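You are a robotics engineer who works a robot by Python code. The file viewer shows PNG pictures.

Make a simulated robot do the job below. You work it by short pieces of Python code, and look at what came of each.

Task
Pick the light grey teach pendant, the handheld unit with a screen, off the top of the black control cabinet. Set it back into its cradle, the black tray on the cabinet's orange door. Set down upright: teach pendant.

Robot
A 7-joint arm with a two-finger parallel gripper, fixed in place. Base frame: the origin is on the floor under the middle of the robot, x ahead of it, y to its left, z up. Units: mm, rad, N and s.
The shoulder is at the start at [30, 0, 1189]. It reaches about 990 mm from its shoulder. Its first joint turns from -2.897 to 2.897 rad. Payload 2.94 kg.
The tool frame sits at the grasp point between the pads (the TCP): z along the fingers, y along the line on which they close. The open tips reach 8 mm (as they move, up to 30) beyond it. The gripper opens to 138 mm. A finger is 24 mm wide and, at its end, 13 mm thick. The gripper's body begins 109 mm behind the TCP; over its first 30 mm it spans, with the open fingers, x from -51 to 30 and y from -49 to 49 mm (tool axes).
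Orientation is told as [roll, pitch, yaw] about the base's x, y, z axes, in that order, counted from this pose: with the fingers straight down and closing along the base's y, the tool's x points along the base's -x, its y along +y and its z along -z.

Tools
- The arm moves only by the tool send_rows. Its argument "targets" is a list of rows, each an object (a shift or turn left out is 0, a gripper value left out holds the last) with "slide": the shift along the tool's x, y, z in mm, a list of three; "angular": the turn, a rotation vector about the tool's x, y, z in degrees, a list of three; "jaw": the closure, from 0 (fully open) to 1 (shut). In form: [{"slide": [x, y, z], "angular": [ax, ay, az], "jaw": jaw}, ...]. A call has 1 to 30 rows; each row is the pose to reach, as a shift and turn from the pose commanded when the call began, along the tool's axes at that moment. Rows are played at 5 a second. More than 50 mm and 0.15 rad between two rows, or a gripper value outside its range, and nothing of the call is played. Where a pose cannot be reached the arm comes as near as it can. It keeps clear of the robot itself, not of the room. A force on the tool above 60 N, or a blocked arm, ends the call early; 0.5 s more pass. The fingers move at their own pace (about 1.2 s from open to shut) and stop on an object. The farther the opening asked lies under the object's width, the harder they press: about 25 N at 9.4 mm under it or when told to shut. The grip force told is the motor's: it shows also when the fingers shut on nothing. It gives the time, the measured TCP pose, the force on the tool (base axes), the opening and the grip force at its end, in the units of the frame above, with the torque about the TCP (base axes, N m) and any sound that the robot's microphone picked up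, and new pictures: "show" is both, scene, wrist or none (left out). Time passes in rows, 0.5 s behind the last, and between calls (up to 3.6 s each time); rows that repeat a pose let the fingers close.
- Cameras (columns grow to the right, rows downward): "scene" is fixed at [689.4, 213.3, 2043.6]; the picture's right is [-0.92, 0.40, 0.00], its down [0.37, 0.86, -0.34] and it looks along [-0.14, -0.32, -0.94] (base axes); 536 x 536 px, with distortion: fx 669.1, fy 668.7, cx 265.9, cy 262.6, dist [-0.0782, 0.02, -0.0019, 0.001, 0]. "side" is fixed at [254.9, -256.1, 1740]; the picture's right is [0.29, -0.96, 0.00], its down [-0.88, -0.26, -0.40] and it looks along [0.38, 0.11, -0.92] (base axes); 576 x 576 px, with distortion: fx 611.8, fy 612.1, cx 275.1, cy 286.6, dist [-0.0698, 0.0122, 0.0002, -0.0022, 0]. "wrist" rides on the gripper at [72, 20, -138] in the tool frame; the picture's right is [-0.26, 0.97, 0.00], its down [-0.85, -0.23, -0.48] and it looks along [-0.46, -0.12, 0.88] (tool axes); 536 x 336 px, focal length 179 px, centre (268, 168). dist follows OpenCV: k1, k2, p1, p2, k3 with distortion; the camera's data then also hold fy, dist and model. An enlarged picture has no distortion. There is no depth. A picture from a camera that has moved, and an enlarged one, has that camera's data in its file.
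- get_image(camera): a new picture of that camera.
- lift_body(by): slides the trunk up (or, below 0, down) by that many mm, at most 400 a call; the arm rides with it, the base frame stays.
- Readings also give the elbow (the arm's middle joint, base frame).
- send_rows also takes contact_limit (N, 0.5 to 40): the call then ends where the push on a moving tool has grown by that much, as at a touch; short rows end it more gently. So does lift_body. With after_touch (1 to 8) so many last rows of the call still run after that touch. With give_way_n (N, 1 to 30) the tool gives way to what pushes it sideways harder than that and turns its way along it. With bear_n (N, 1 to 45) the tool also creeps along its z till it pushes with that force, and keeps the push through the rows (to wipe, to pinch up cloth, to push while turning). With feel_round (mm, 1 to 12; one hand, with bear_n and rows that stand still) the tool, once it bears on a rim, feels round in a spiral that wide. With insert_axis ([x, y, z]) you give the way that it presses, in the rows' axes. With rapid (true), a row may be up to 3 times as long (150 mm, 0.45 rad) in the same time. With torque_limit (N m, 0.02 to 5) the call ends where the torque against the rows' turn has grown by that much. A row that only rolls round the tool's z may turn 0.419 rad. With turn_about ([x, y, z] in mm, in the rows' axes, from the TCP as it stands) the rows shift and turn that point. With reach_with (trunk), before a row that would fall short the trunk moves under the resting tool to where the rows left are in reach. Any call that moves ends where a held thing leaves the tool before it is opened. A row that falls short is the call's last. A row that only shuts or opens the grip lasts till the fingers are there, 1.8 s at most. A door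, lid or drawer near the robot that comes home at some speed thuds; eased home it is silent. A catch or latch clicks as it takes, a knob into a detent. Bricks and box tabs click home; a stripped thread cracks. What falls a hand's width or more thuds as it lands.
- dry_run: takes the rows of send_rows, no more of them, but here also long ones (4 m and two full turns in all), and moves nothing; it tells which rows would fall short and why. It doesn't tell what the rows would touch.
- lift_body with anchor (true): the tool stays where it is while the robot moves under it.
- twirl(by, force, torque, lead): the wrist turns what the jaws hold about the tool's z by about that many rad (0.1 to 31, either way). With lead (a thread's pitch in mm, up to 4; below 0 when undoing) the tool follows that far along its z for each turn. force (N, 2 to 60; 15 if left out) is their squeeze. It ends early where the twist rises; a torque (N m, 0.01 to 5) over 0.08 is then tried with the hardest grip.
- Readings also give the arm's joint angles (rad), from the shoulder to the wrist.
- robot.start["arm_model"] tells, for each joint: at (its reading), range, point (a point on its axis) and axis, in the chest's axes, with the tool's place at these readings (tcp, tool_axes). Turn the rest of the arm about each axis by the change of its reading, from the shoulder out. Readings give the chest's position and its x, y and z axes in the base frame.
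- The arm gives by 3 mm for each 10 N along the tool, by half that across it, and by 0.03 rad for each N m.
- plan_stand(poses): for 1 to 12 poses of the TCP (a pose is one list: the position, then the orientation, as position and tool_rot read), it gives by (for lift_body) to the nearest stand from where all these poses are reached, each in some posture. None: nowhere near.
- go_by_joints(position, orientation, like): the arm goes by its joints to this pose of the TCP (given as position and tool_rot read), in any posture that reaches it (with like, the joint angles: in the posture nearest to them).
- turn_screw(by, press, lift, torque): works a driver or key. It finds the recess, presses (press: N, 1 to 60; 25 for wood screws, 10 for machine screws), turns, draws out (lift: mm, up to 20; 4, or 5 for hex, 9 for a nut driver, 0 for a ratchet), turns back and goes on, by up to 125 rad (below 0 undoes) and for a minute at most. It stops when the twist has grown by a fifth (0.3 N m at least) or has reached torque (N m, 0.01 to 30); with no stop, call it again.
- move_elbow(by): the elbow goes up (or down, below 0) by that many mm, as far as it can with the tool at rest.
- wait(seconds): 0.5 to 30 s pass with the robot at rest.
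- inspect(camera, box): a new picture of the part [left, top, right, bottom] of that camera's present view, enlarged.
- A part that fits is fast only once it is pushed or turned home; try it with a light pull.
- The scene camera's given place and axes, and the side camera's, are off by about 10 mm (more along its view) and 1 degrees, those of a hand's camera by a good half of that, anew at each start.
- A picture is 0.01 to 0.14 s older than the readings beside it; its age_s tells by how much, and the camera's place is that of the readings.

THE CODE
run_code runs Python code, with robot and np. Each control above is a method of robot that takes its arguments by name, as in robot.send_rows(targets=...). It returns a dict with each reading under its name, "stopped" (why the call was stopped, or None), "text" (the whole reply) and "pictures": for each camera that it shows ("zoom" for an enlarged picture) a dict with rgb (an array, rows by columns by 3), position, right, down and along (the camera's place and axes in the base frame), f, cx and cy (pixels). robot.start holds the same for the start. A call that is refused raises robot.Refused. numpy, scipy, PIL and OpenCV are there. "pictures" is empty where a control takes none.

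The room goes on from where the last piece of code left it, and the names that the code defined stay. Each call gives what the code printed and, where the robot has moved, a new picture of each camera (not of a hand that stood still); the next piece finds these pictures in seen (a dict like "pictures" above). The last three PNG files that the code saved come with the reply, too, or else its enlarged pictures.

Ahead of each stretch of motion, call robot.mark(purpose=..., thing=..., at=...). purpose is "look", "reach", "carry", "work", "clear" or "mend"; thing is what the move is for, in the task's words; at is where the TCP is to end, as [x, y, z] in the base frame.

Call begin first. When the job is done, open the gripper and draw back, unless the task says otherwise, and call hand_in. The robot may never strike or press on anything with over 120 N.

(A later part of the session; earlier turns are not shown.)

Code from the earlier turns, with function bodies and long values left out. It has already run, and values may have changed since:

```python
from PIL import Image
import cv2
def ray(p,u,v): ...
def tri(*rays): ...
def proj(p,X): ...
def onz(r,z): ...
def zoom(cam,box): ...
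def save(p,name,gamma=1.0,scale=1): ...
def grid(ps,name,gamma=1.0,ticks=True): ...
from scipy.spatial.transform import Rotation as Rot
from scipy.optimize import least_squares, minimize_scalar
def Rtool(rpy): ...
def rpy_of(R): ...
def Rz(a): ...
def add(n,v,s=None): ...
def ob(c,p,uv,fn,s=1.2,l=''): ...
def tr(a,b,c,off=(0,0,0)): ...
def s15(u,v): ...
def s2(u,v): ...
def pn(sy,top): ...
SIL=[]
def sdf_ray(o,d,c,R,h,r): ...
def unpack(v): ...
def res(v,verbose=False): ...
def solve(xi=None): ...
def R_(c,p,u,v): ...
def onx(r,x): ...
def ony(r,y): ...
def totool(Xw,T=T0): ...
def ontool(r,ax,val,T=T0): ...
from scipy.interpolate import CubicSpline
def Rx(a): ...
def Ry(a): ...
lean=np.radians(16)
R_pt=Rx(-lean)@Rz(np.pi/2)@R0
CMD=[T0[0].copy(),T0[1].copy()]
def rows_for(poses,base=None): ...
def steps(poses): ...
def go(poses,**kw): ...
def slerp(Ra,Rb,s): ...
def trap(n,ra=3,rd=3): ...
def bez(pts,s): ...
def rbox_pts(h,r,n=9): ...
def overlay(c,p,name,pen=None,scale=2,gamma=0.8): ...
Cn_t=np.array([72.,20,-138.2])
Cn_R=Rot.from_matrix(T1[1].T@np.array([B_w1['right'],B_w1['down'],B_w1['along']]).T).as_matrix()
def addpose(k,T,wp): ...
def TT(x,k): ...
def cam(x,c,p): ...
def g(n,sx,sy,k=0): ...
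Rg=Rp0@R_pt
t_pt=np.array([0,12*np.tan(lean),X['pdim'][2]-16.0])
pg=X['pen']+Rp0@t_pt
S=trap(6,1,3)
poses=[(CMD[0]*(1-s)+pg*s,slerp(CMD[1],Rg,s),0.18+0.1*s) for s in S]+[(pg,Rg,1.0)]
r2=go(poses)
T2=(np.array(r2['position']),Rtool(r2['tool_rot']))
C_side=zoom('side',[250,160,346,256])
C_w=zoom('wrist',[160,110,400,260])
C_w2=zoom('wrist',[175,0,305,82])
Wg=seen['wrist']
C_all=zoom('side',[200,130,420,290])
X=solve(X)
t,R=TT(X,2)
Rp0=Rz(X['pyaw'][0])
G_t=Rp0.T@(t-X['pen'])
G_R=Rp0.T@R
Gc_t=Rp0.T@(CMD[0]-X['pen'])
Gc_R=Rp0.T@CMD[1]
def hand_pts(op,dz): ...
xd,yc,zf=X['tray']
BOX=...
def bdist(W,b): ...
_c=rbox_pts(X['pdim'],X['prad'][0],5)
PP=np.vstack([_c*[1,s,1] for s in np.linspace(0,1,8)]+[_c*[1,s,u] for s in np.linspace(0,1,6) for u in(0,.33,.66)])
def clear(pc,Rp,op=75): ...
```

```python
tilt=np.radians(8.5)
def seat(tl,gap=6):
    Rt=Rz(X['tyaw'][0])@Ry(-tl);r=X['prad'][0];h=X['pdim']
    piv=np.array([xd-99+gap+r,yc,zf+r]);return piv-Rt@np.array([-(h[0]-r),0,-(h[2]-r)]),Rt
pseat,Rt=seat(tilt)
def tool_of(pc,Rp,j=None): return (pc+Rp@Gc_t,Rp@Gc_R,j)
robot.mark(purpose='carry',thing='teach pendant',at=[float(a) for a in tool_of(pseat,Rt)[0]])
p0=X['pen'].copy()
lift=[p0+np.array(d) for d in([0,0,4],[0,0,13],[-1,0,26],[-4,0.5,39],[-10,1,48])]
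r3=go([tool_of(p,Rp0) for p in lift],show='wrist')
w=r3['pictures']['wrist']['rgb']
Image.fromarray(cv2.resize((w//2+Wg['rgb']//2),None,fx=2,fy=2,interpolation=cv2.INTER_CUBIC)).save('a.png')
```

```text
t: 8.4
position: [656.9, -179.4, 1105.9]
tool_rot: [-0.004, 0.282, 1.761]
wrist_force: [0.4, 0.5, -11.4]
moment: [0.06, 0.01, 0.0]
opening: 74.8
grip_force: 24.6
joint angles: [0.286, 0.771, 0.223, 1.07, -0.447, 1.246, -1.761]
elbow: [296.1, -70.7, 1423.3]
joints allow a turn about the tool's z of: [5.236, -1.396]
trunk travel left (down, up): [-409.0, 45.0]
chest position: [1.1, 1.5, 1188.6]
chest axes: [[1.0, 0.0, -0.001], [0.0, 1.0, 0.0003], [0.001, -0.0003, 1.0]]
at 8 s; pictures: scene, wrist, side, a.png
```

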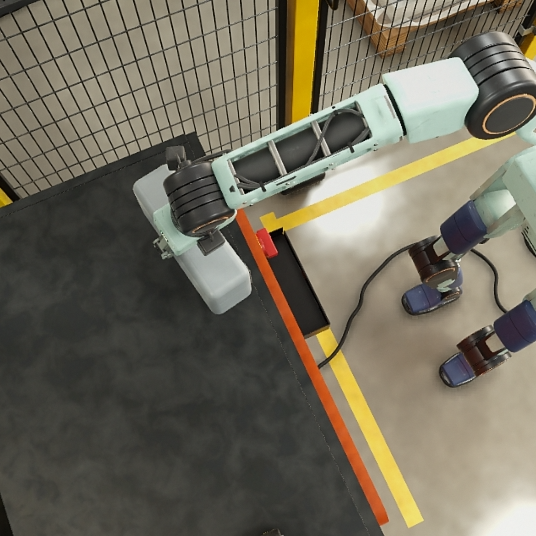

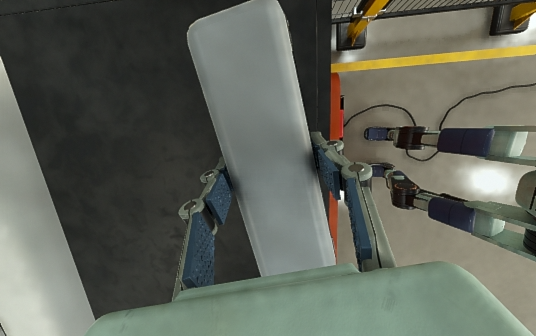

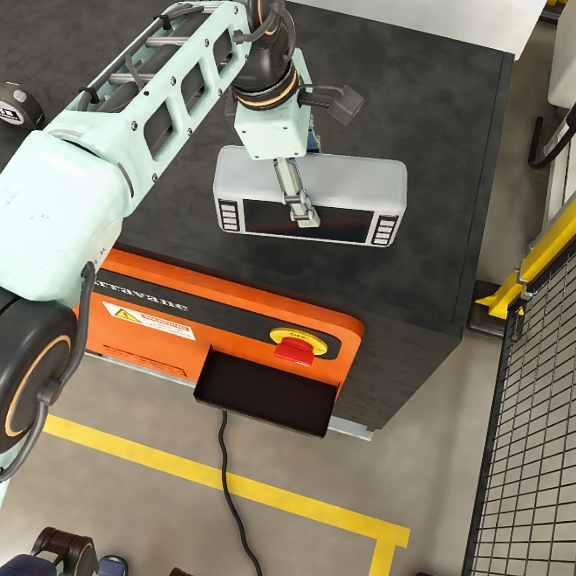

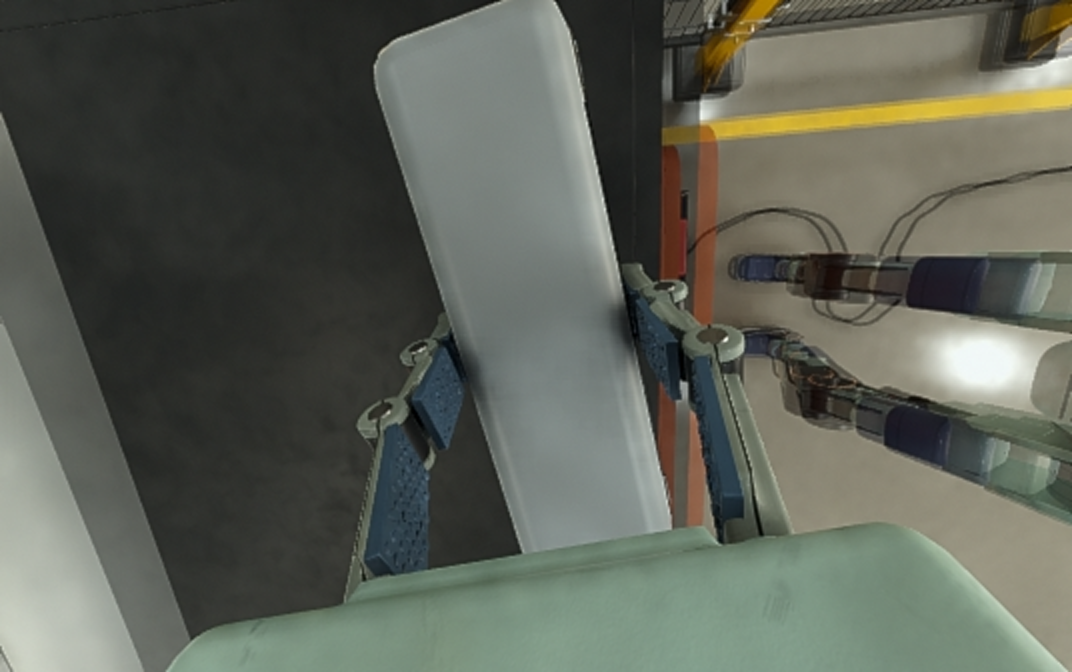

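```python
phov=pseat+np.array([0,0,52])
wp=np.array([lift[-1],[590,-179,1078],[510,-175,1068],[452,-172,1010],[430,-170.4,920],[428,-170.4,835],[443,-170.4,772],[468,-170.4,746],phov])
d=np.r_[0,np.cumsum(np.linalg.norm(np.diff(wp,axis=0),axis=1))];cs=CubicSpline(d/d[-1],wp,bc_type='natural')
S=trap(24,3,6)
def sm(u): u=np.clip(u,0,1);return u*u*(3-2*u)
carry=[(cs(s),slerp(Rp0,Rz(X['tyaw'][0]),sm(s/0.45))@Ry(-tilt*sm((s-0.25)/0.55))) for s in S]
for pc,Rp in carry: print(pc.round(),clear(pc,Rp))
cp=[tool_of(*c) for c in carry]
print(steps(cp))
print(robot.dry_run(targets=rows_for(cp+[tool_of(pseat,Rt)]))['text'])
```

```text
[ 651. -182. 1069.] {}
[ 638. -181. 1071.] {}
[ 618. -180. 1075.] {}
[ 591. -179. 1078.] {}
[ 563. -178. 1079.] {}
[ 536. -176. 1076.] {}
[ 510. -175. 1068.] {}
[ 487. -174. 1054.] {}
[ 468. -173. 1034.] {}
[ 452. -172. 1011.] {}
[ 442. -171.  985.] {}
[ 435. -171.  959.] {}
[ 431. -170.  932.] {}
[ 429. -170.  905.] {'handle': (78, 41)}
[ 427. -170.  878.] {'handle': (57, 40)}
[ 427. -170.  850.] {'handle': (41, 41)}
[ 429. -170.  823.] {'handle': (33, 44)}
[ 433. -170.  795.] {'handle': (24, 43), 'hub': (42, 59)}
[ 442. -170.  774.] {'handle': (15, 38), 'plate': (43, 61), 'hub': (34, 53)}
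[ 454. -170.  758.] {'door': (40, 51), 'handle': (9, 32), 'plate': (32, 52), 'hub': (22, 44), 'sideL': (154, 44), 'sideR': (154, 44)}
[ 465. -170.  748.] {'door': (28, 39), 'handle': (8, 31), 'plate': (20, 42), 'hub': (14, 36), 'front': (106, 45), 'sideL': (145, 33), 'sideR': (144, 33)}
[ 475. -170.  741.] {'cab': (41, 51), 'door': (19, 29), 'handle': (8, 32), 'plate': (10, 33), 'hub': (13, 32), 'front': (98, 39), 'sideL': (140, 27), 'sideR': (138, 27)}
[ 482. -170.  737.] {'cab': (34, 45), 'door': (12, 23), 'handle': (9, 34), 'plate': (4, 28), 'hub': (15, 30), 'front': (93, 37), 'sideL': (137, 23), 'sideR': (135, 23)}
[ 485. -170.  735.] {'cab': (31, 41), 'door': (9, 19), 'handle': (9, 35), 'plate': (1, 25), 'hub': (16, 29), 'front': (91, 36), 'sideL': (136, 22), 'sideR': (133, 22)}
[(6.8, 0.0), (13.5, 0.003), (20.3, 0.011), (27.3, 0.023), (27.7, 0.029), (27.4, 0.032), (27.0, 0.032), (27.4, 0.029), (28.1, 0.025), (28.2, 0.02), (27.7, 0.02), (27.6, 0.021), (27.6, 0.02), (27.4, 0.018), (27.1, 0.015), (27.3, 0.01), (27.8, 0.004), (27.7, 0.0), (23.1, 0.0), (19.4, 0.0), (15.7, 0.0), (11.7, 0.0), (7.8, 0.0), (3.9, 0.0)]
every row is in reach
at 8 s; pictures: scene, wrist, side
```

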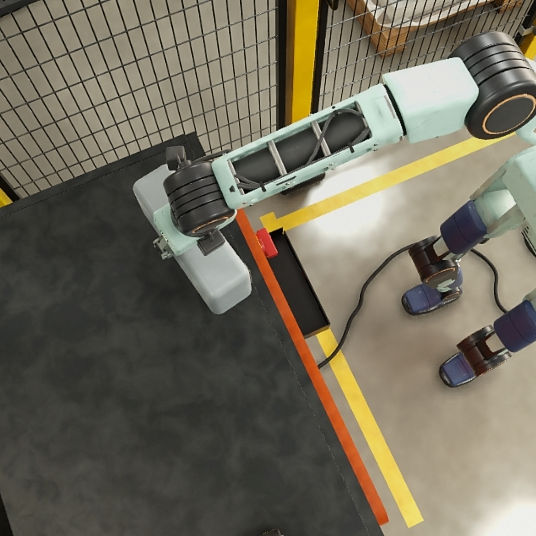

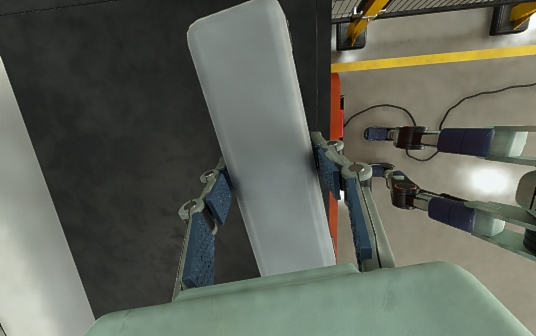

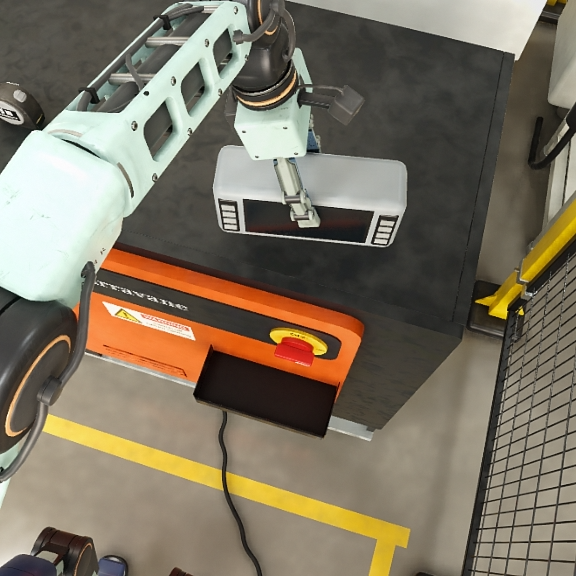

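```python
tilt_h=np.radians(12)
ph,Rh=seat(tilt_h,gap=-2);phov=ph+np.array([0,0,47])
wp=np.array([lift[-1],[590,-176,1078],[510,-168,1068],[450,-160,1010],[427,-154,920],[424,-153,835],[436,-158,772],[457,-165,743],phov])
d=np.r_[0,np.cumsum(np.linalg.norm(np.diff(wp,axis=0),axis=1))];cs=CubicSpline(d/d[-1],wp,bc_type='natural')
carry=[(cs(s),slerp(Rp0,Rz(X['tyaw'][0]),sm(s/0.45))@Ry(-tilt_h*sm((s-0.25)/0.6))) for s in S]
for pc,Rp in carry[12:]: print(pc.round(),clear(pc,Rp))
cp=[tool_of(*c) for c in carry]
print(robot.dry_run(targets=rows_for(cp+[tool_of(pseat,Rt)]))['text'])
```

```text
[ 428. -155.  932.] {}
[ 426. -153.  905.] {'handle': (85, 43)}
[ 424. -153.  877.] {'handle': (65, 42)}
[ 424. -153.  850.] {'handle': (49, 43)}
[ 425. -153.  822.] {'handle': (40, 47)}
[ 429. -155.  795.] {'handle': (35, 49)}
[ 436. -158.  773.] {'handle': (27, 47)}
[ 445. -161.  756.] {'handle': (20, 43), 'plate': (44, 62), 'hub': (37, 55), 'sideL': (147, 40)}
[ 455. -165.  744.] {'door': (41, 47), 'handle': (19, 42), 'plate': (33, 54), 'hub': (28, 49), 'front': (103, 40), 'sideL': (139, 27), 'sideR': (147, 32)}
[ 464. -167.  737.] {'door': (32, 38), 'handle': (12, 41), 'plate': (24, 47), 'hub': (23, 44), 'front': (93, 33), 'sideL': (135, 21), 'sideR': (138, 24)}
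[ 471. -169.  733.] {'door': (26, 31), 'handle': (10, 41), 'plate': (18, 41), 'hub': (20, 41), 'front': (88, 30), 'sideL': (134, 19), 'sideR': (133, 20)}
[ 474. -170.  731.] {'cab': (45, 50), 'door': (23, 28), 'handle': (10, 42), 'plate': (15, 39), 'hub': (20, 40), 'front': (85, 29), 'sideL': (133, 17), 'sideR': (130, 17)}
every row is in reach
at 8 s; pictures: scene, wrist, side
```

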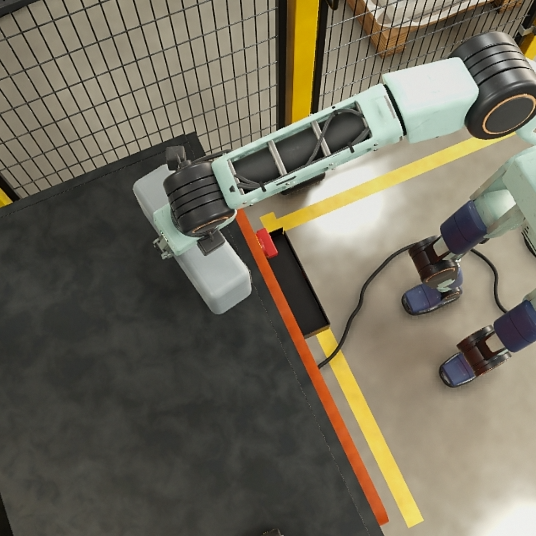

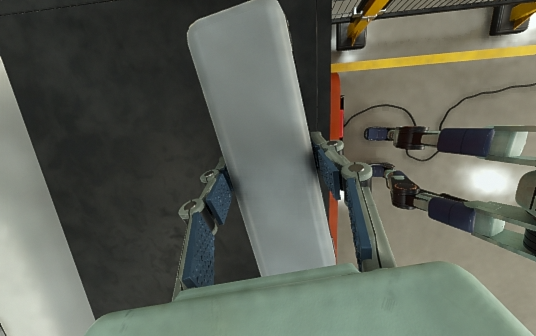

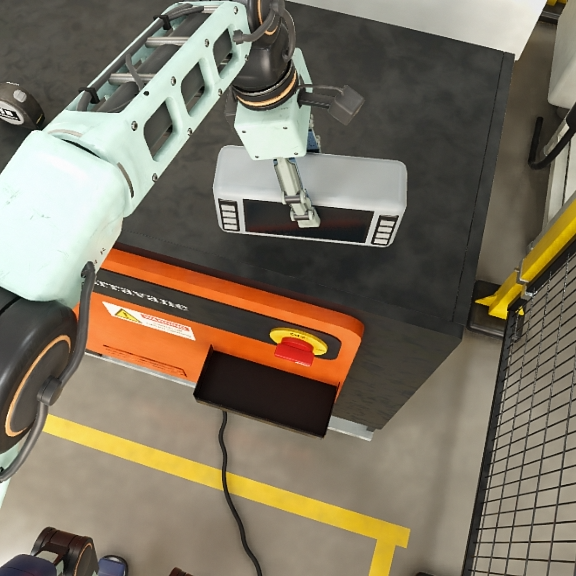

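```python
robot.mark(purpose='carry',thing='teach pendant',at=[float(a) for a in tool_of(pseat,Rt)[0]])
r4=go(cp);print(CMD[0],rpy_of(CMD[1]))
T4=(np.array(r4['position']),Rtool(r4['tool_rot']))
D_side=zoom('side',[170,300,380,460]);D_sc=zoom('scene',[225,205,360,350]);D_w=robot.get_image(camera='wrist')['pictures']['wrist']
overlay('side',D_side,'a.png',(phov,Rh),scale=1.7,gamma=.6);overlay('scene',D_sc,'b.png',(phov,Rh),scale=1.7,gamma=.6);overlay('wrist',D_w,'c.png',(phov,Rh))
```

```text
t: 13.6
position: [468.0, -167.8, 767.6]
tool_rot: [-0.22, 0.276, 1.506]
wrist_force: [0.6, -0.5, -9.4]
moment: [0.04, 0.11, -0.05]
opening: 74.8
grip_force: 25.0
joint angles: [-0.239, 1.073, -0.52, 2.053, -0.89, -0.213, -0.623]
elbow: [355.0, 62.1, 1332.4]
joints allow a turn about the tool's z of: [6.283, -3.316]
trunk travel left (down, up): [-409.0, 45.0]
chest position: [1.1, 1.6, 1188.6]
chest axes: [[1.0, 0.0, -0.001], [0.0, 1.0, 0.0003], [0.001, -0.0003, 1.0]]
[ 465.81379058 -166.62015466  769.41820654] [-0.2176134   0.27287473  1.50906994]
at 14 s; pictures: scene, wrist, side, a.png, b.png, c.png
```

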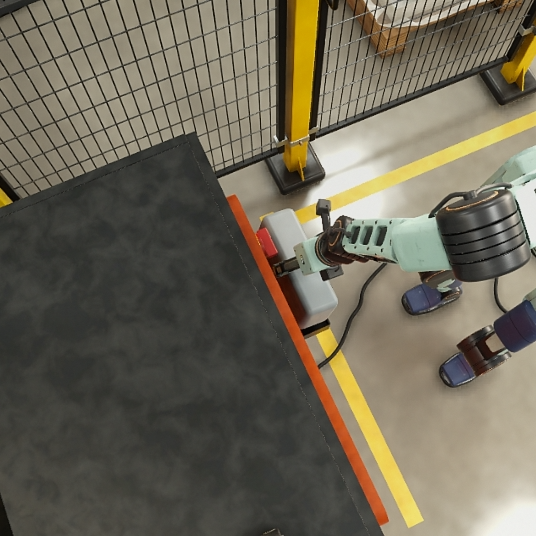

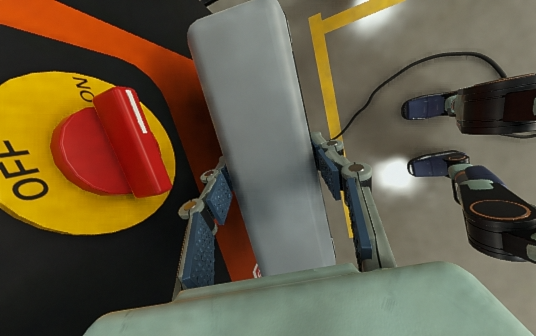

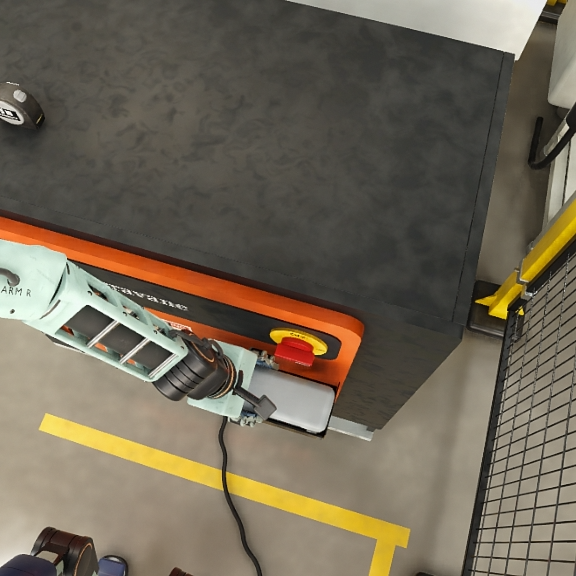

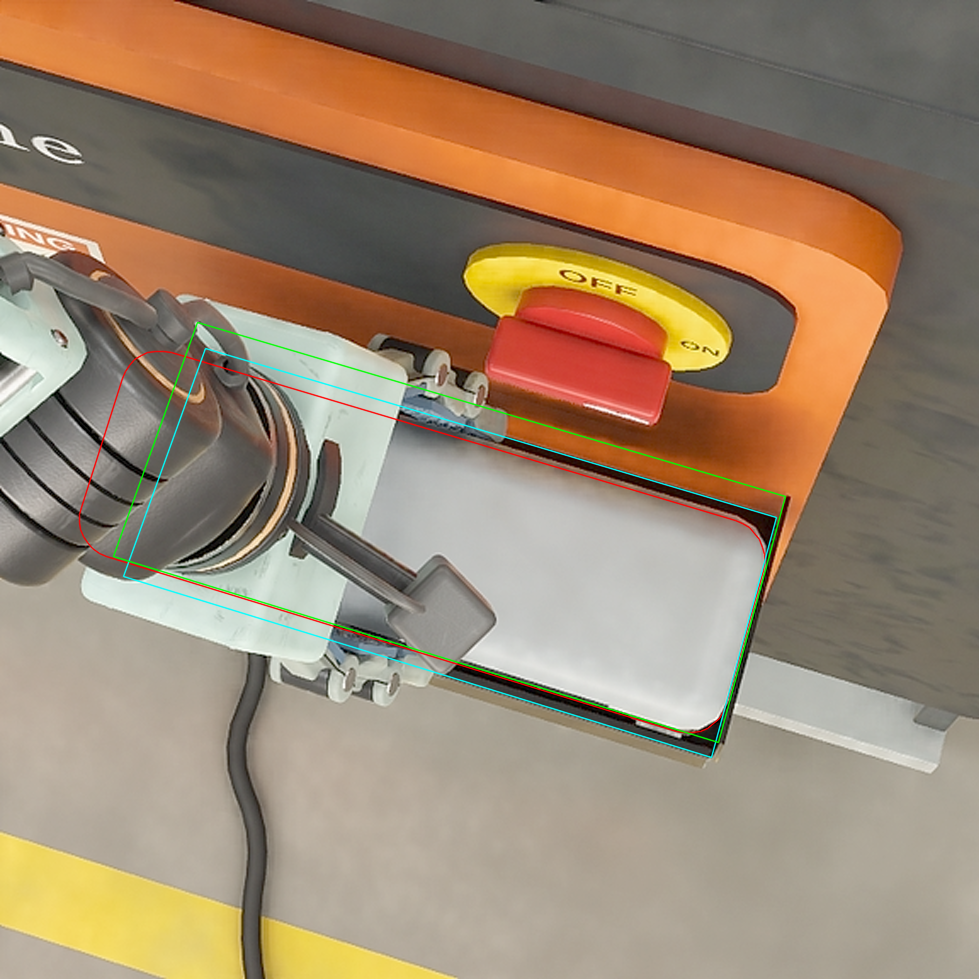

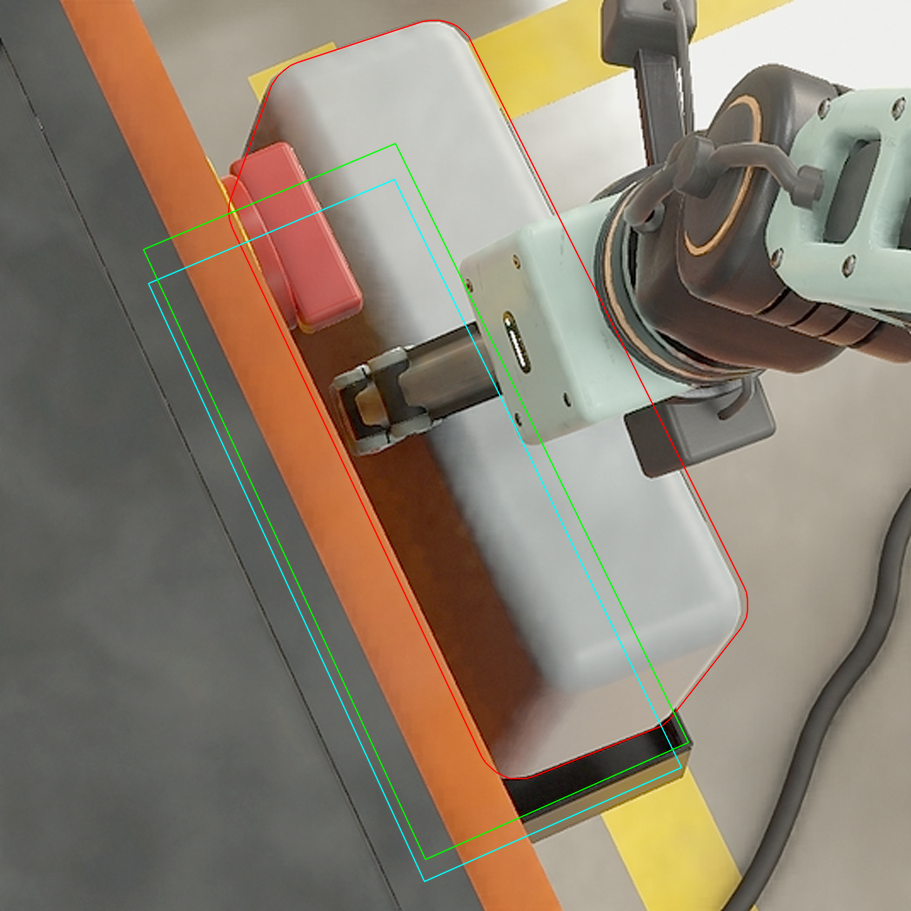

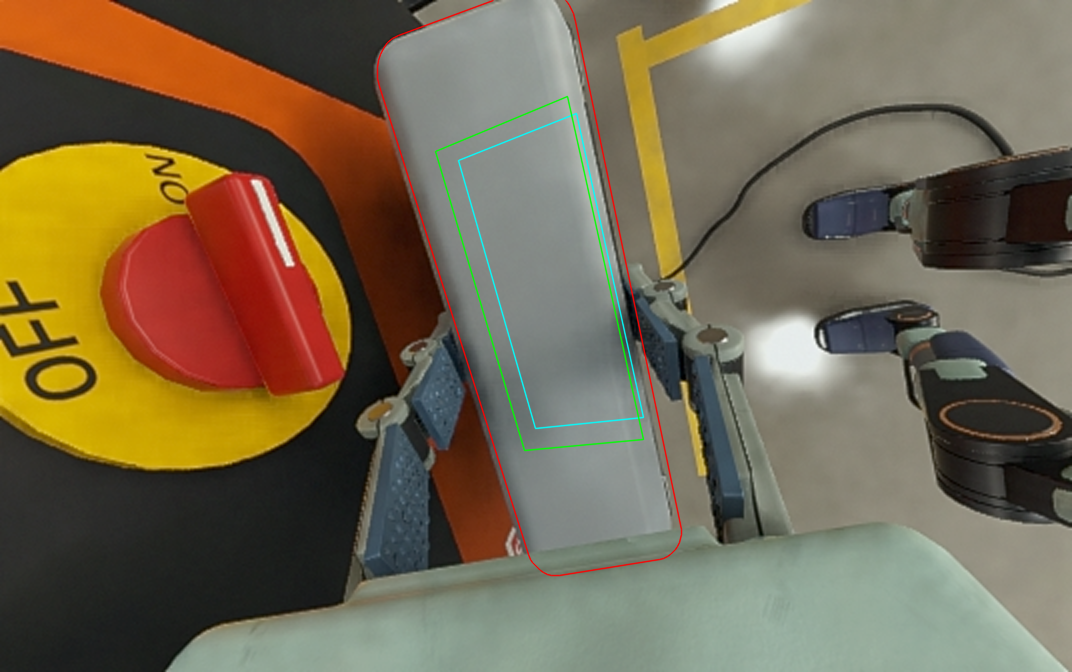

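```python
E_side=zoom('side',[255,350,351,446]);E_sc1=zoom('scene',[240,190,330,280]);E_sc2=zoom('scene',[270,265,360,355])
E_w=zoom('wrist',[175,0,305,82]);E_w2=zoom('wrist',[160,110,400,260])
save(E_side,'a.png',0.6,1.5);grid([E_sc1,E_sc2],'b.png',0.7)
Image.fromarray(np.hstack([E_w['rgb']//2+C_w2['rgb']//2,E_w2['rgb']//2+C_w['rgb']//2])).save('c.png')
Rc=Rot.from_matrix(np.array([E_w['right'],E_w['down'],E_w['along']]).T).as_matrix()@Cn_R.T
print(E_w['position']-Rc@Cn_t,rpy_of(Rc))
Rpen=Rc@G_R.T;print(E_w['position']-Rc@Cn_t-Rpen@G_t,np.degrees(Rot.from_matrix(Rpen).as_euler('yxz')),phov)
```

```text
[ 469.26845259 -167.17105206  766.91161735] [-0.21838006  0.27379021  1.50586193]
[ 476.98520058 -170.53254298  729.94918473] [-11.9241359    0.22438824  -0.26484805] [ 474.10842428 -170.42515628  731.29493107]
at 14 s; pictures: a.png, b.png, c.png
```

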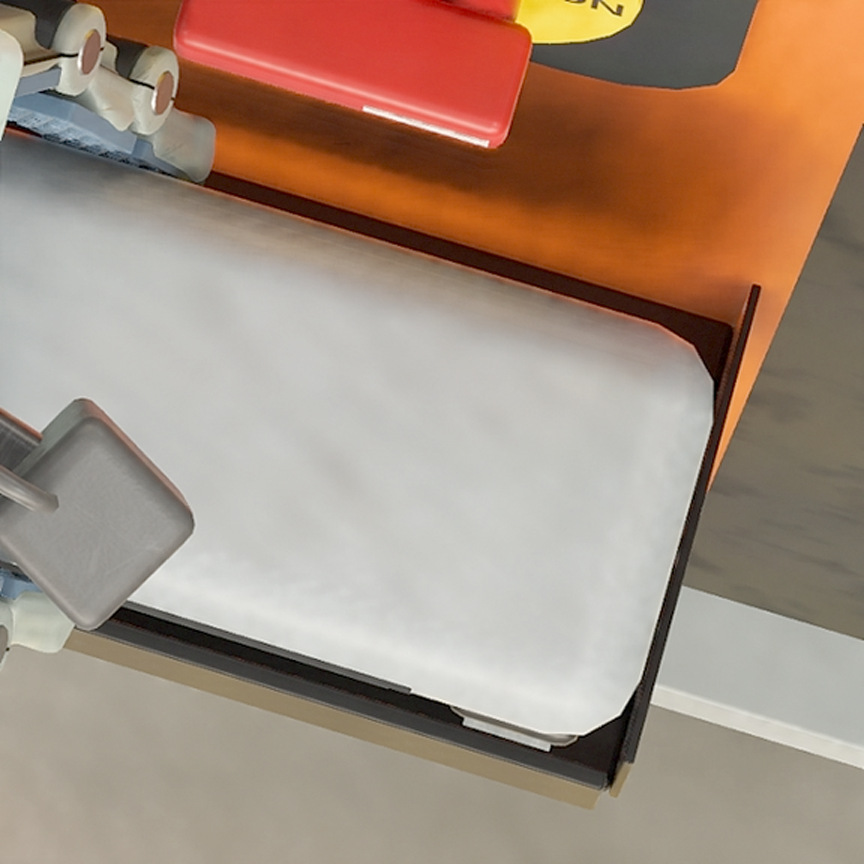

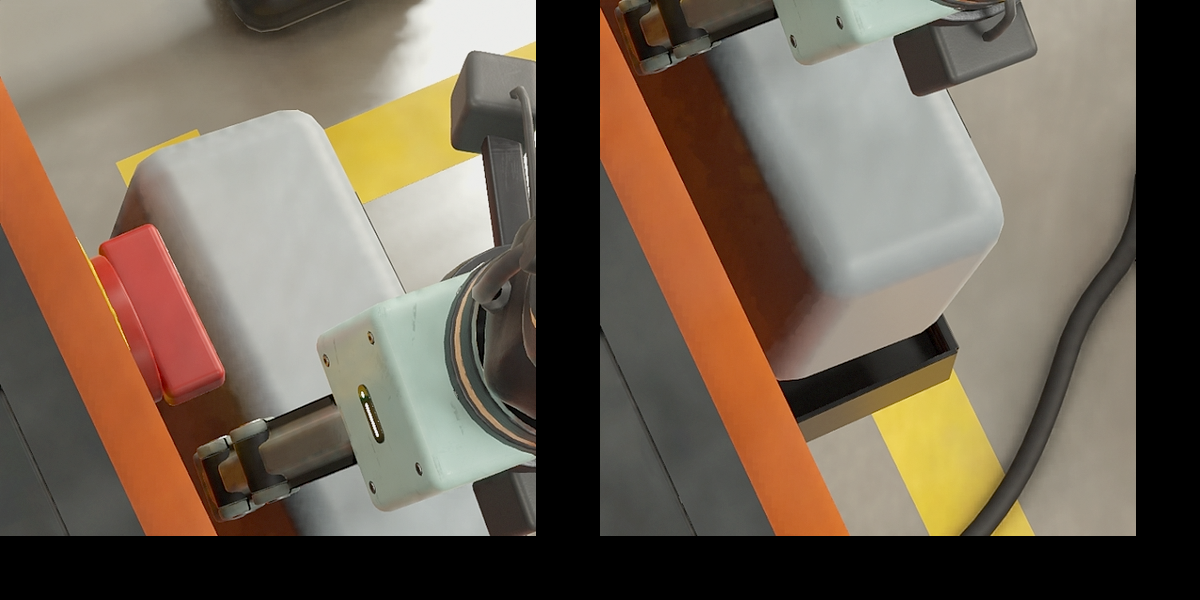

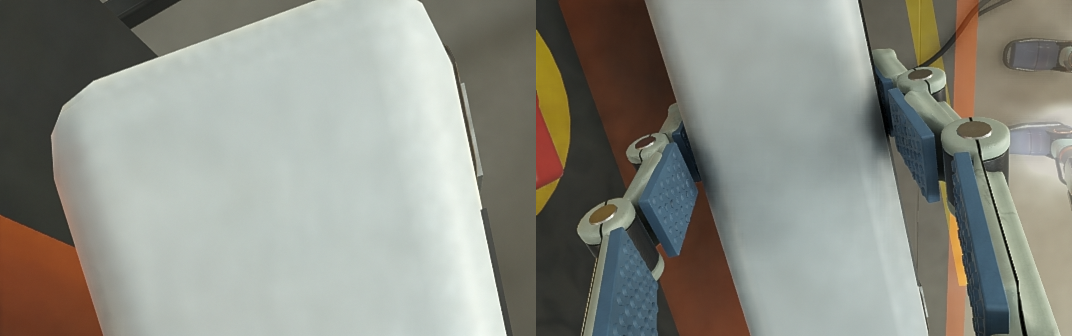

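```python
def fitpen(L,pc0,R0_):
    rs=[(ray(cam(X,c,p),*uv),p['f']) for c,p,uv in L]
    def f(v):
        R=Rot.from_rotvec(v[3:]).as_matrix()@R0_;r=[]
        for (o,d),ff in rs:
            s,t=sdf_ray(o,d,pc0+v[:3],R,X['pdim'],X['prad'][0]);r.append(s/t*ff/1.5)
        return np.r_[r,v[:3]/4,v[3:]/0.01]
    s=least_squares(f,np.zeros(6),x_scale=[1,1,1,.01,.01,.01],diff_step=None)
    R=Rot.from_rotvec(s.x[3:]).as_matrix()@R0_
    print(s.fun.round(1));print(pc0+s.x[:3],np.degrees(Rot.from_matrix(R).as_euler('yxz')))
    return pc0+s.x[:3],R
L=[('side',E_side,s15(*uv)) for uv in[(220,191),(650,321),(713,400),(690,500),(643,675),(580,735),(430,697)]]
L+=[('scene',E_sc1,uv) for uv in[(165,147),(275,111),(330,140),(352,184),(130,181)]]
L+=[('scene',E_sc2,uv) for uv in[(396,192),(375,147),(395,248),(345,312),(315,336),(210,375)]]
pnow,Rnow=fitpen(L,phov,Rh)
Gc_t=Rnow.T@(CMD[0]-pnow);Gc_R=Rnow.T@CMD[1]
tilt=np.radians(8);pseat,Rt=seat(tilt,6.5)
desc=[]
for tl,gap,dz in[(11.8,2.5,42),(11.3,4.5,37),(10.8,6,31),(10.2,6.5,25),(9.6,6.5,19),(9,6.5,13),(8.4,6.5,8),(8,6.5,4),(8,6.5,1.5),(8,6.5,-1),(8,6.5,-3),(8,6.5,-5),(8,6.5,-7)]:
    pc,Rp=seat(np.radians(tl),gap);pc=pc+[0,0,dz];desc.append((pc,Rp));print(pc.round(1),clear(pc,Rp))
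```

```text
[ 1.1  0.9 -0.3  0.5  1.2  0.8  0.6 -0.3  0.   0.2  0.3  0.4 -0.9 -0.1
  1.7  1.2  0.4 -0.6  0.3 -0.1 -0.   0.1  0.7 -0.3]
[ 475.4283005  -170.78960955  731.26030156] [-11.59466215   0.04775     -0.2788889 ]
[ 478.8 -170.4  726.2] {'cab': (40, 46), 'door': (18, 24), 'handle': (11, 45), 'plate': (12, 36), 'hub': (18, 41), 'front': (80, 26), 'sideL': (130, 13), 'sideR': (127, 13), 'floor': (100, 42)}
[ 481.2 -170.4  721.1] {'cab': (37, 43), 'door': (15, 21), 'handle': (13, 49), 'plate': (12, 36), 'hub': (17, 43), 'front': (75, 22), 'sideL': (128, 10), 'sideR': (124, 10), 'floor': (95, 37)}
[ 483.1 -170.4  715. ] {'cab': (35, 42), 'door': (13, 20), 'handle': (15, 55), 'plate': (11, 38), 'hub': (18, 48), 'front': (69, 18), 'sideL': (125, 7), 'sideR': (121, 7), 'floor': (89, 31)}
[ 484.  -170.4  708.8] {'cab': (33, 41), 'door': (11, 19), 'handle': (17, 61), 'plate': (9, 42), 'hub': (20, 53), 'front': (63, 14), 'sideL': (122, 5), 'sideR': (118, 5), 'floor': (83, 25)}
[ 484.5 -170.4  702.7] {'cab': (32, 41), 'door': (10, 19), 'handle': (15, 67), 'plate': (7, 45), 'hub': (22, 58), 'front': (57, 10), 'sideL': (120, 4), 'sideR': (115, 4), 'floor': (78, 19)}
[ 485.  -170.4  696.5] {'cab': (31, 41), 'door': (9, 19), 'handle': (12, 74), 'plate': (6, 50), 'hub': (24, 64), 'front': (52, 8), 'sideL': (118, 4), 'sideR': (113, 4), 'floor': (72, 13)}
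[ 485.4 -170.4  691.3] {'cab': (30, 41), 'door': (8, 19), 'handle': (12, 79), 'plate': (6, 54), 'hub': (23, 68), 'front': (47, 6), 'sideL': (117, 4), 'sideR': (111, 4), 'floor': (67, 8)}
[ 485.8 -170.4  687.2] {'cab': (29, 41), 'door': (7, 19), 'handle': (12, 83), 'plate': (7, 57), 'hub': (23, 72), 'front': (43, 6), 'sideL': (116, 4), 'sideR': (110, 4), 'floor': (63, 4)}
[ 485.8 -170.4  684.7] {'cab': (29, 41), 'door': (7, 19), 'handle': (12, 86), 'plate': (9, 59), 'hub': (23, 75), 'front': (41, 6), 'sideL': (115, 4), 'sideR': (109, 4), 'floor': (61, 2)}
[ 485.8 -170.4  682.2] {'cab': (29, 41), 'door': (7, 19), 'handle': (12, 88), 'plate': (10, 62), 'hub': (23, 77), 'front': (38, 6), 'sideL': (115, 4), 'sideR': (108, 4), 'floor': (58, -1)}
[ 485.8 -170.4  680.2] {'cab': (29, 41), 'door': (7, 19), 'handle': (12, 90), 'plate': (11, 63), 'hub': (23, 79), 'front': (36, 5), 'sideL': (114, 4), 'sideR': (108, 4), 'floor': (56, -2)}
[ 485.8 -170.4  678.2] {'cab': (29, 41), 'door': (7, 19), 'handle': (12, 92), 'plate': (12, 65), 'hub': (23, 81), 'front': (34, 5), 'sideL': (113, 4), 'sideR': (107, 4), 'floor': (54, -2)}
[ 485.8 -170.4  676.2] {'cab': (29, 41), 'door': (7, 19), 'handle': (12, 94), 'plate': (13, 67), 'hub': (23, 83), 'front': (32, 4), 'sideL': (113, 4), 'sideR': (107, 4), 'floor': (53, -1)}
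at 14 s; pictures: none, as the robot has not moved
```

```python
robot.mark(purpose='carry',thing='teach pendant',at=[float(a) for a in tool_of(pseat,Rt)[0]])
dp=[tool_of(*d) for d in desc]
r5=go(dp,contact_limit=9)
print(tool_of(pseat,Rt)[0],rpy_of(tool_of(pseat,Rt)[1]))
D_side=zoom('side',[220,320,360,460]);D_sc=zoom('scene',[225,205,360,350])
overlay('side',D_side,'a.png',(pseat,Rt),scale=1.7,gamma=.6);overlay('scene',D_sc,'b.png',(pseat,Rt),scale=1.7,gamma=.6)
```

```text
t: 16.7
position: [480.6, -166.1, 722.6]
tool_rot: [-0.158, 0.28, 1.527]
wrist_force: [0.7, 0.8, -8.6]
moment: [-0.23, 0.09, 0.03]
opening: 74.8
grip_force: 24.5
joint angles: [-0.119, 1.155, -0.377, 1.901, -0.96, -0.077, -0.599]
elbow: [372.2, 28.1, 1306.6]
joints allow a turn about the tool's z of: [6.283, -3.316]
trunk travel left (down, up): [-409.0, 45.0]
chest position: [0.8, 1.7, 1188.5]
chest axes: [[1.0, 0.0, -0.0007], [0.0, 1.0, 0.0001], [0.0007, -0.0001, 1.0]]
stopped in row 12: the force on the tool changed by as much as was asked; the commanded pose now lies on the row's line, as far along as the tool got
[ 478.54135148 -166.26412538  721.87288397] [-0.15254488  0.27671952  1.52999831]
at 17 s; pictures: scene, wrist, side, a.png, b.png
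```

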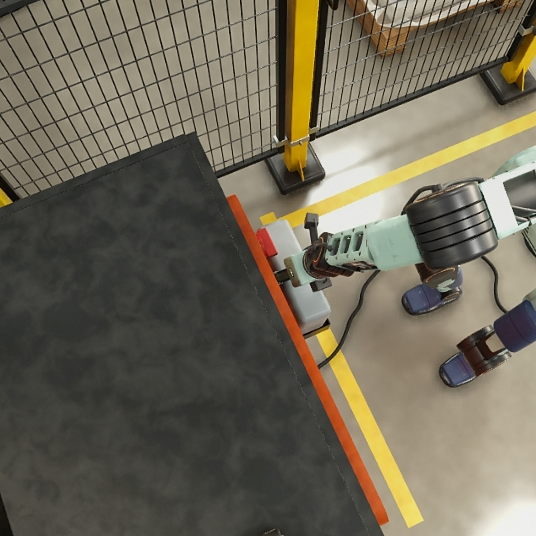

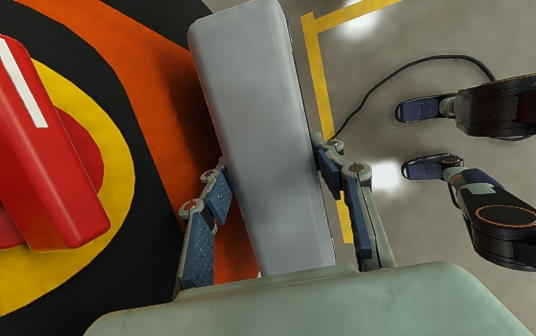

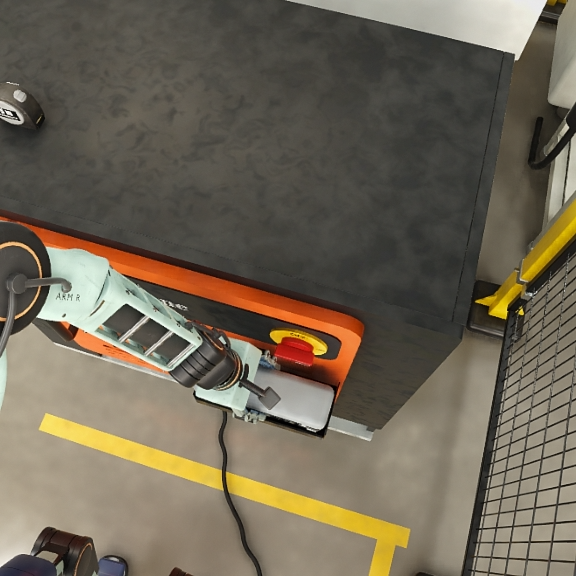

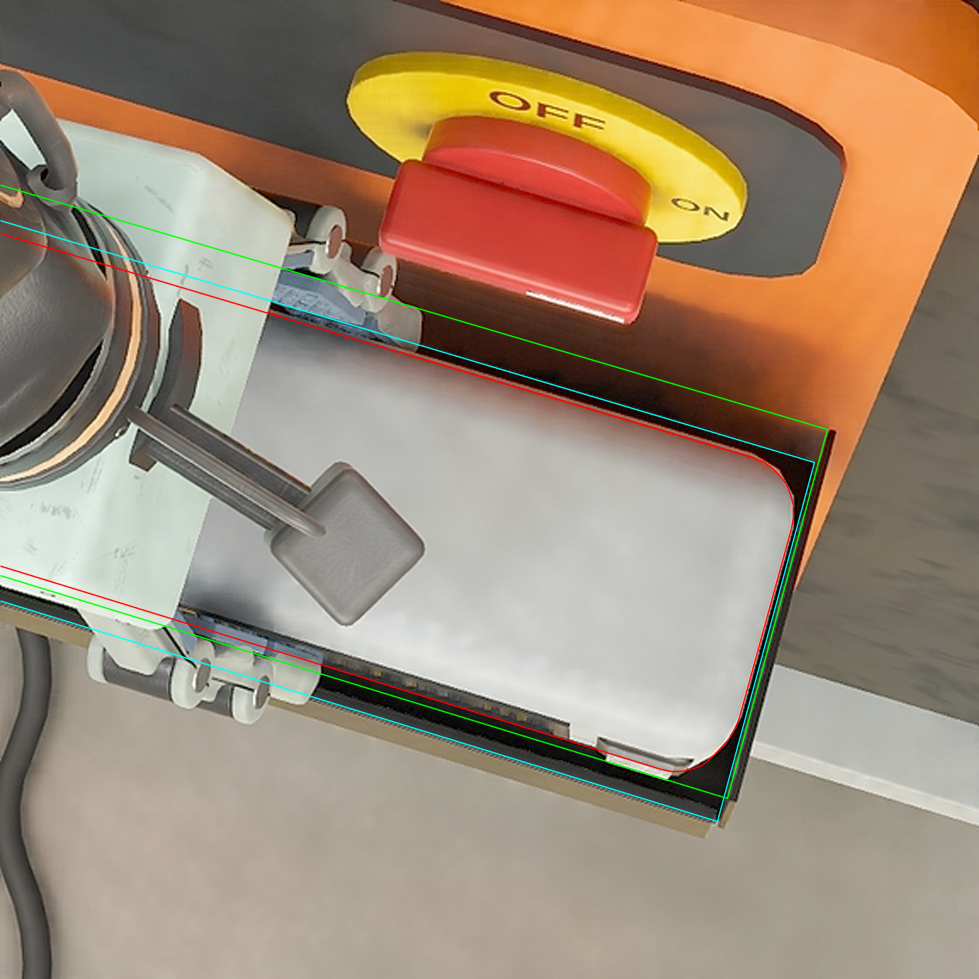

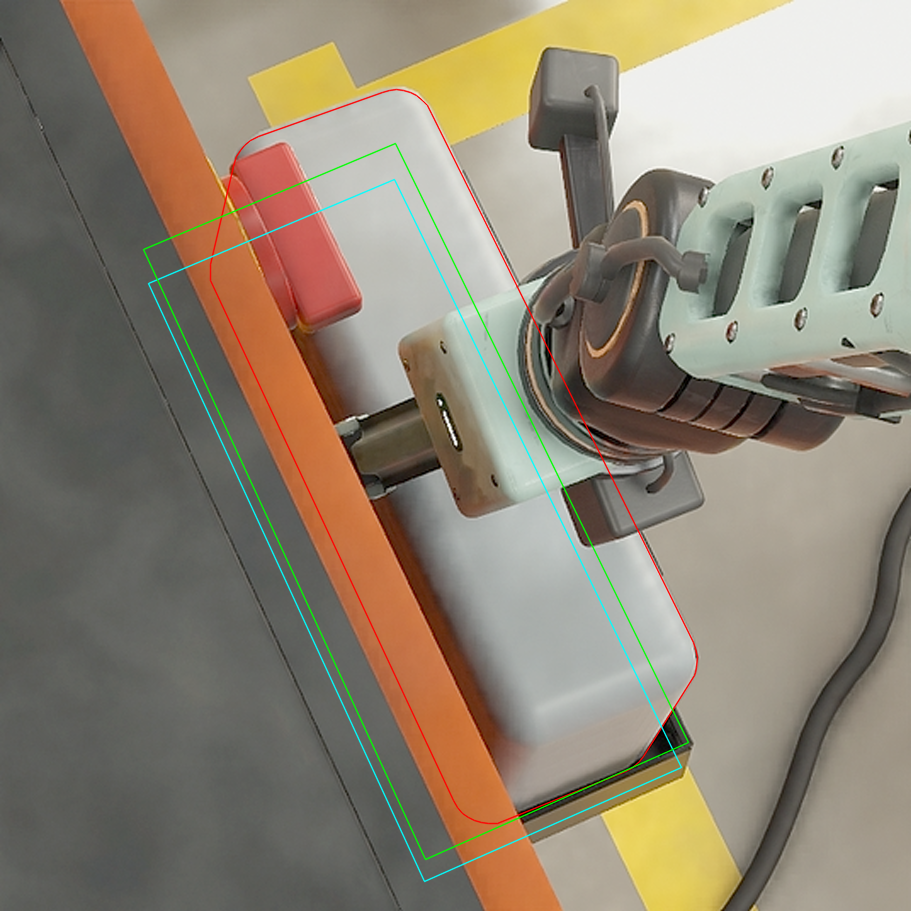

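```python
tnow=pseat+Rt@G_t+np.array([1,0,0]);Rn=Rt@G_R
def hclear(t,R,op):
    dz=np.interp(op,[75,83,114.5,138],[19.4,18.2,9.9,0])
    H=t+hand_pts(op,dz)@R.T
    return {k:round(bdist(H,b),1) for k,b in BOX.items() if bdist(H,b)<45},round(H[:,2].min())
OUT=[([-1,0,0],82),([-1,1.5,5],82),([-1,3.7,13],82),([-1,6.3,22],82),([-1.5,9,31],82),([-2,12,41],82),([-4,17,54],82),([-10,24,71],82),([-22,33,91],84),([-39,43,111],96),([-57,52,129],110),([-71,58,141],124),([-78,61,147],138)]
for dlt,op in OUT: print(dlt,op,hclear(tnow+dlt,Rn,op))
robot.mark(purpose='carry',thing='teach pendant',at=[float(a) for a in CMD[0]+[0,0,-3]])
c0,Rc0=CMD[0].copy(),CMD[1].copy()
r6=go([(c0+[0,0,-1.5],Rc0,None),(c0+[0,0,-3],Rc0,None)])
```

```text
[-1, 0, 0] 82 ({'cab': 26.2, 'door': 4.2, 'handle': 11.8, 'plate': 6.8, 'hub': 22.7, 'front': 40.1}, 685)
[-1, 1.5, 5] 82 ({'cab': 26.2, 'door': 4.2, 'handle': 13.3, 'plate': 3.6, 'hub': 24.0}, 690)
[-1, 3.7, 13] 82 ({'cab': 26.2, 'door': 4.2, 'handle': 15.7, 'plate': 0.8, 'hub': 26.0}, 698)
[-1, 6.3, 22] 82 ({'cab': 26.2, 'door': 4.2, 'handle': 21.5, 'plate': 2.3, 'hub': 27.4}, 707)
[-1.5, 9, 31] 82 ({'cab': 26.7, 'door': 4.7, 'handle': 24.0, 'plate': 4.8, 'hub': 27.6}, 716)
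[-2, 12, 41] 82 ({'cab': 27.2, 'door': 5.2, 'handle': 23.8, 'plate': 3.2, 'hub': 28.4}, 726)
[-4, 17, 54] 82 ({'cab': 29.2, 'door': 7.2, 'handle': 25.5, 'plate': 1.8, 'hub': 28.9}, 739)
[-10, 24, 71] 82 ({'cab': 35.2, 'door': 13.2, 'handle': 27.0, 'plate': 10.4, 'hub': 30.7}, 756)
[-22, 33, 91] 84 ({'door': 24.2, 'handle': 30.5, 'plate': 23.8, 'hub': 35.5}, 776)
[-39, 43, 111] 96 ({'door': 35.7, 'handle': 34.7, 'plate': 39.1}, 798)
[-57, 52, 129] 110 ({}, 818)
[-71, 58, 141] 124 ({}, 834)
[-78, 61, 147] 138 ({}, 845)
t: 17.3
position: [480.6, -166.4, 722.6]
tool_rot: [-0.162, 0.278, 1.526]
wrist_force: [0.4, 0.6, 0.0]
moment: [0.28, 0.15, 0.05]
opening: 74.8
grip_force: 24.7
joint angles: [-0.122, 1.157, -0.382, 1.901, -0.956, -0.082, -0.599]
elbow: [369.5, 28.4, 1302.9]
joints allow a turn about the tool's z of: [6.283, -3.316]
trunk travel left (down, up): [-409.0, 45.0]
chest position: [0.5, -0.3, 1188.8]
chest axes: [[1.0, 0.0, -0.0001], [0.0, 1.0, -0.0001], [0.0001, 0.0001, 1.0]]
at 17 s; pictures: scene, wrist, side
```

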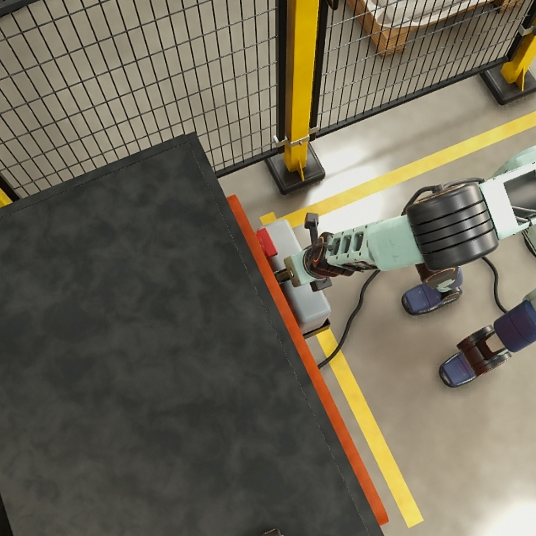

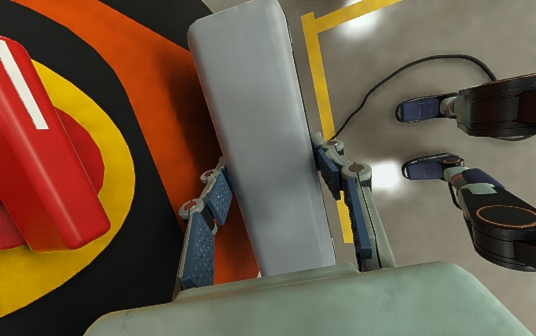

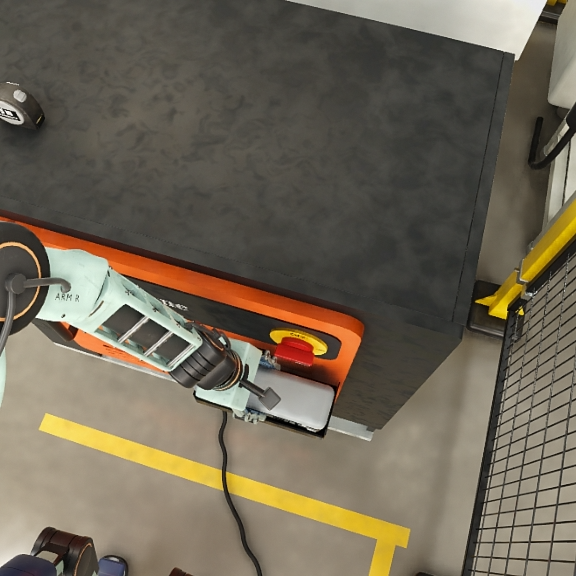

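```python
c0,Rc0=CMD[0].copy(),CMD[1].copy()
OUT=[([-1,2,5],None),([-1,5,13],None),([-1,8,21],None),([-1,11,28],None),([-1.5,14,35],None),([-2,17,43],None),([-4,23,55],None),([-10,31,72],None),([-22,40,92],.39),([-39,49,112],.30),([-57,57,130],.2),([-71,62,142],.1),([-78,64,148],0)]
robot.mark(purpose='clear',thing='teach pendant',at=[float(a) for a in c0+OUT[-1][0]])
r7=go([(c0+[-0.5,0,0],Rc0,0.405),(c0+[-1,0,0],Rc0,0.405)])
D_side=zoom('side',[220,320,360,460]);save(D_side,'a.png',0.6,1.5)
```

```text
t: 19.1
position: [482.3, -166.1, 720.4]
tool_rot: [-0.162, 0.276, 1.527]
wrist_force: [4.7, -0.2, -1.1]
moment: [0.04, 0.11, 0.04]
opening: 81.7
grip_force: 1.3
joint angles: [-0.113, 1.164, -0.375, 1.89, -0.96, -0.077, -0.6]
elbow: [374.2, 29.5, 1300.9]
joints allow a turn about the tool's z of: [6.283, -3.316]
trunk travel left (down, up): [-409.0, 45.0]
chest position: [0.8, -0.4, 1188.6]
chest axes: [[1.0, 0.0, -0.0004], [0.0, 1.0, 0.0001], [0.0004, -0.0001, 1.0]]
at 19 s; pictures: scene, wrist, side, a.png
```

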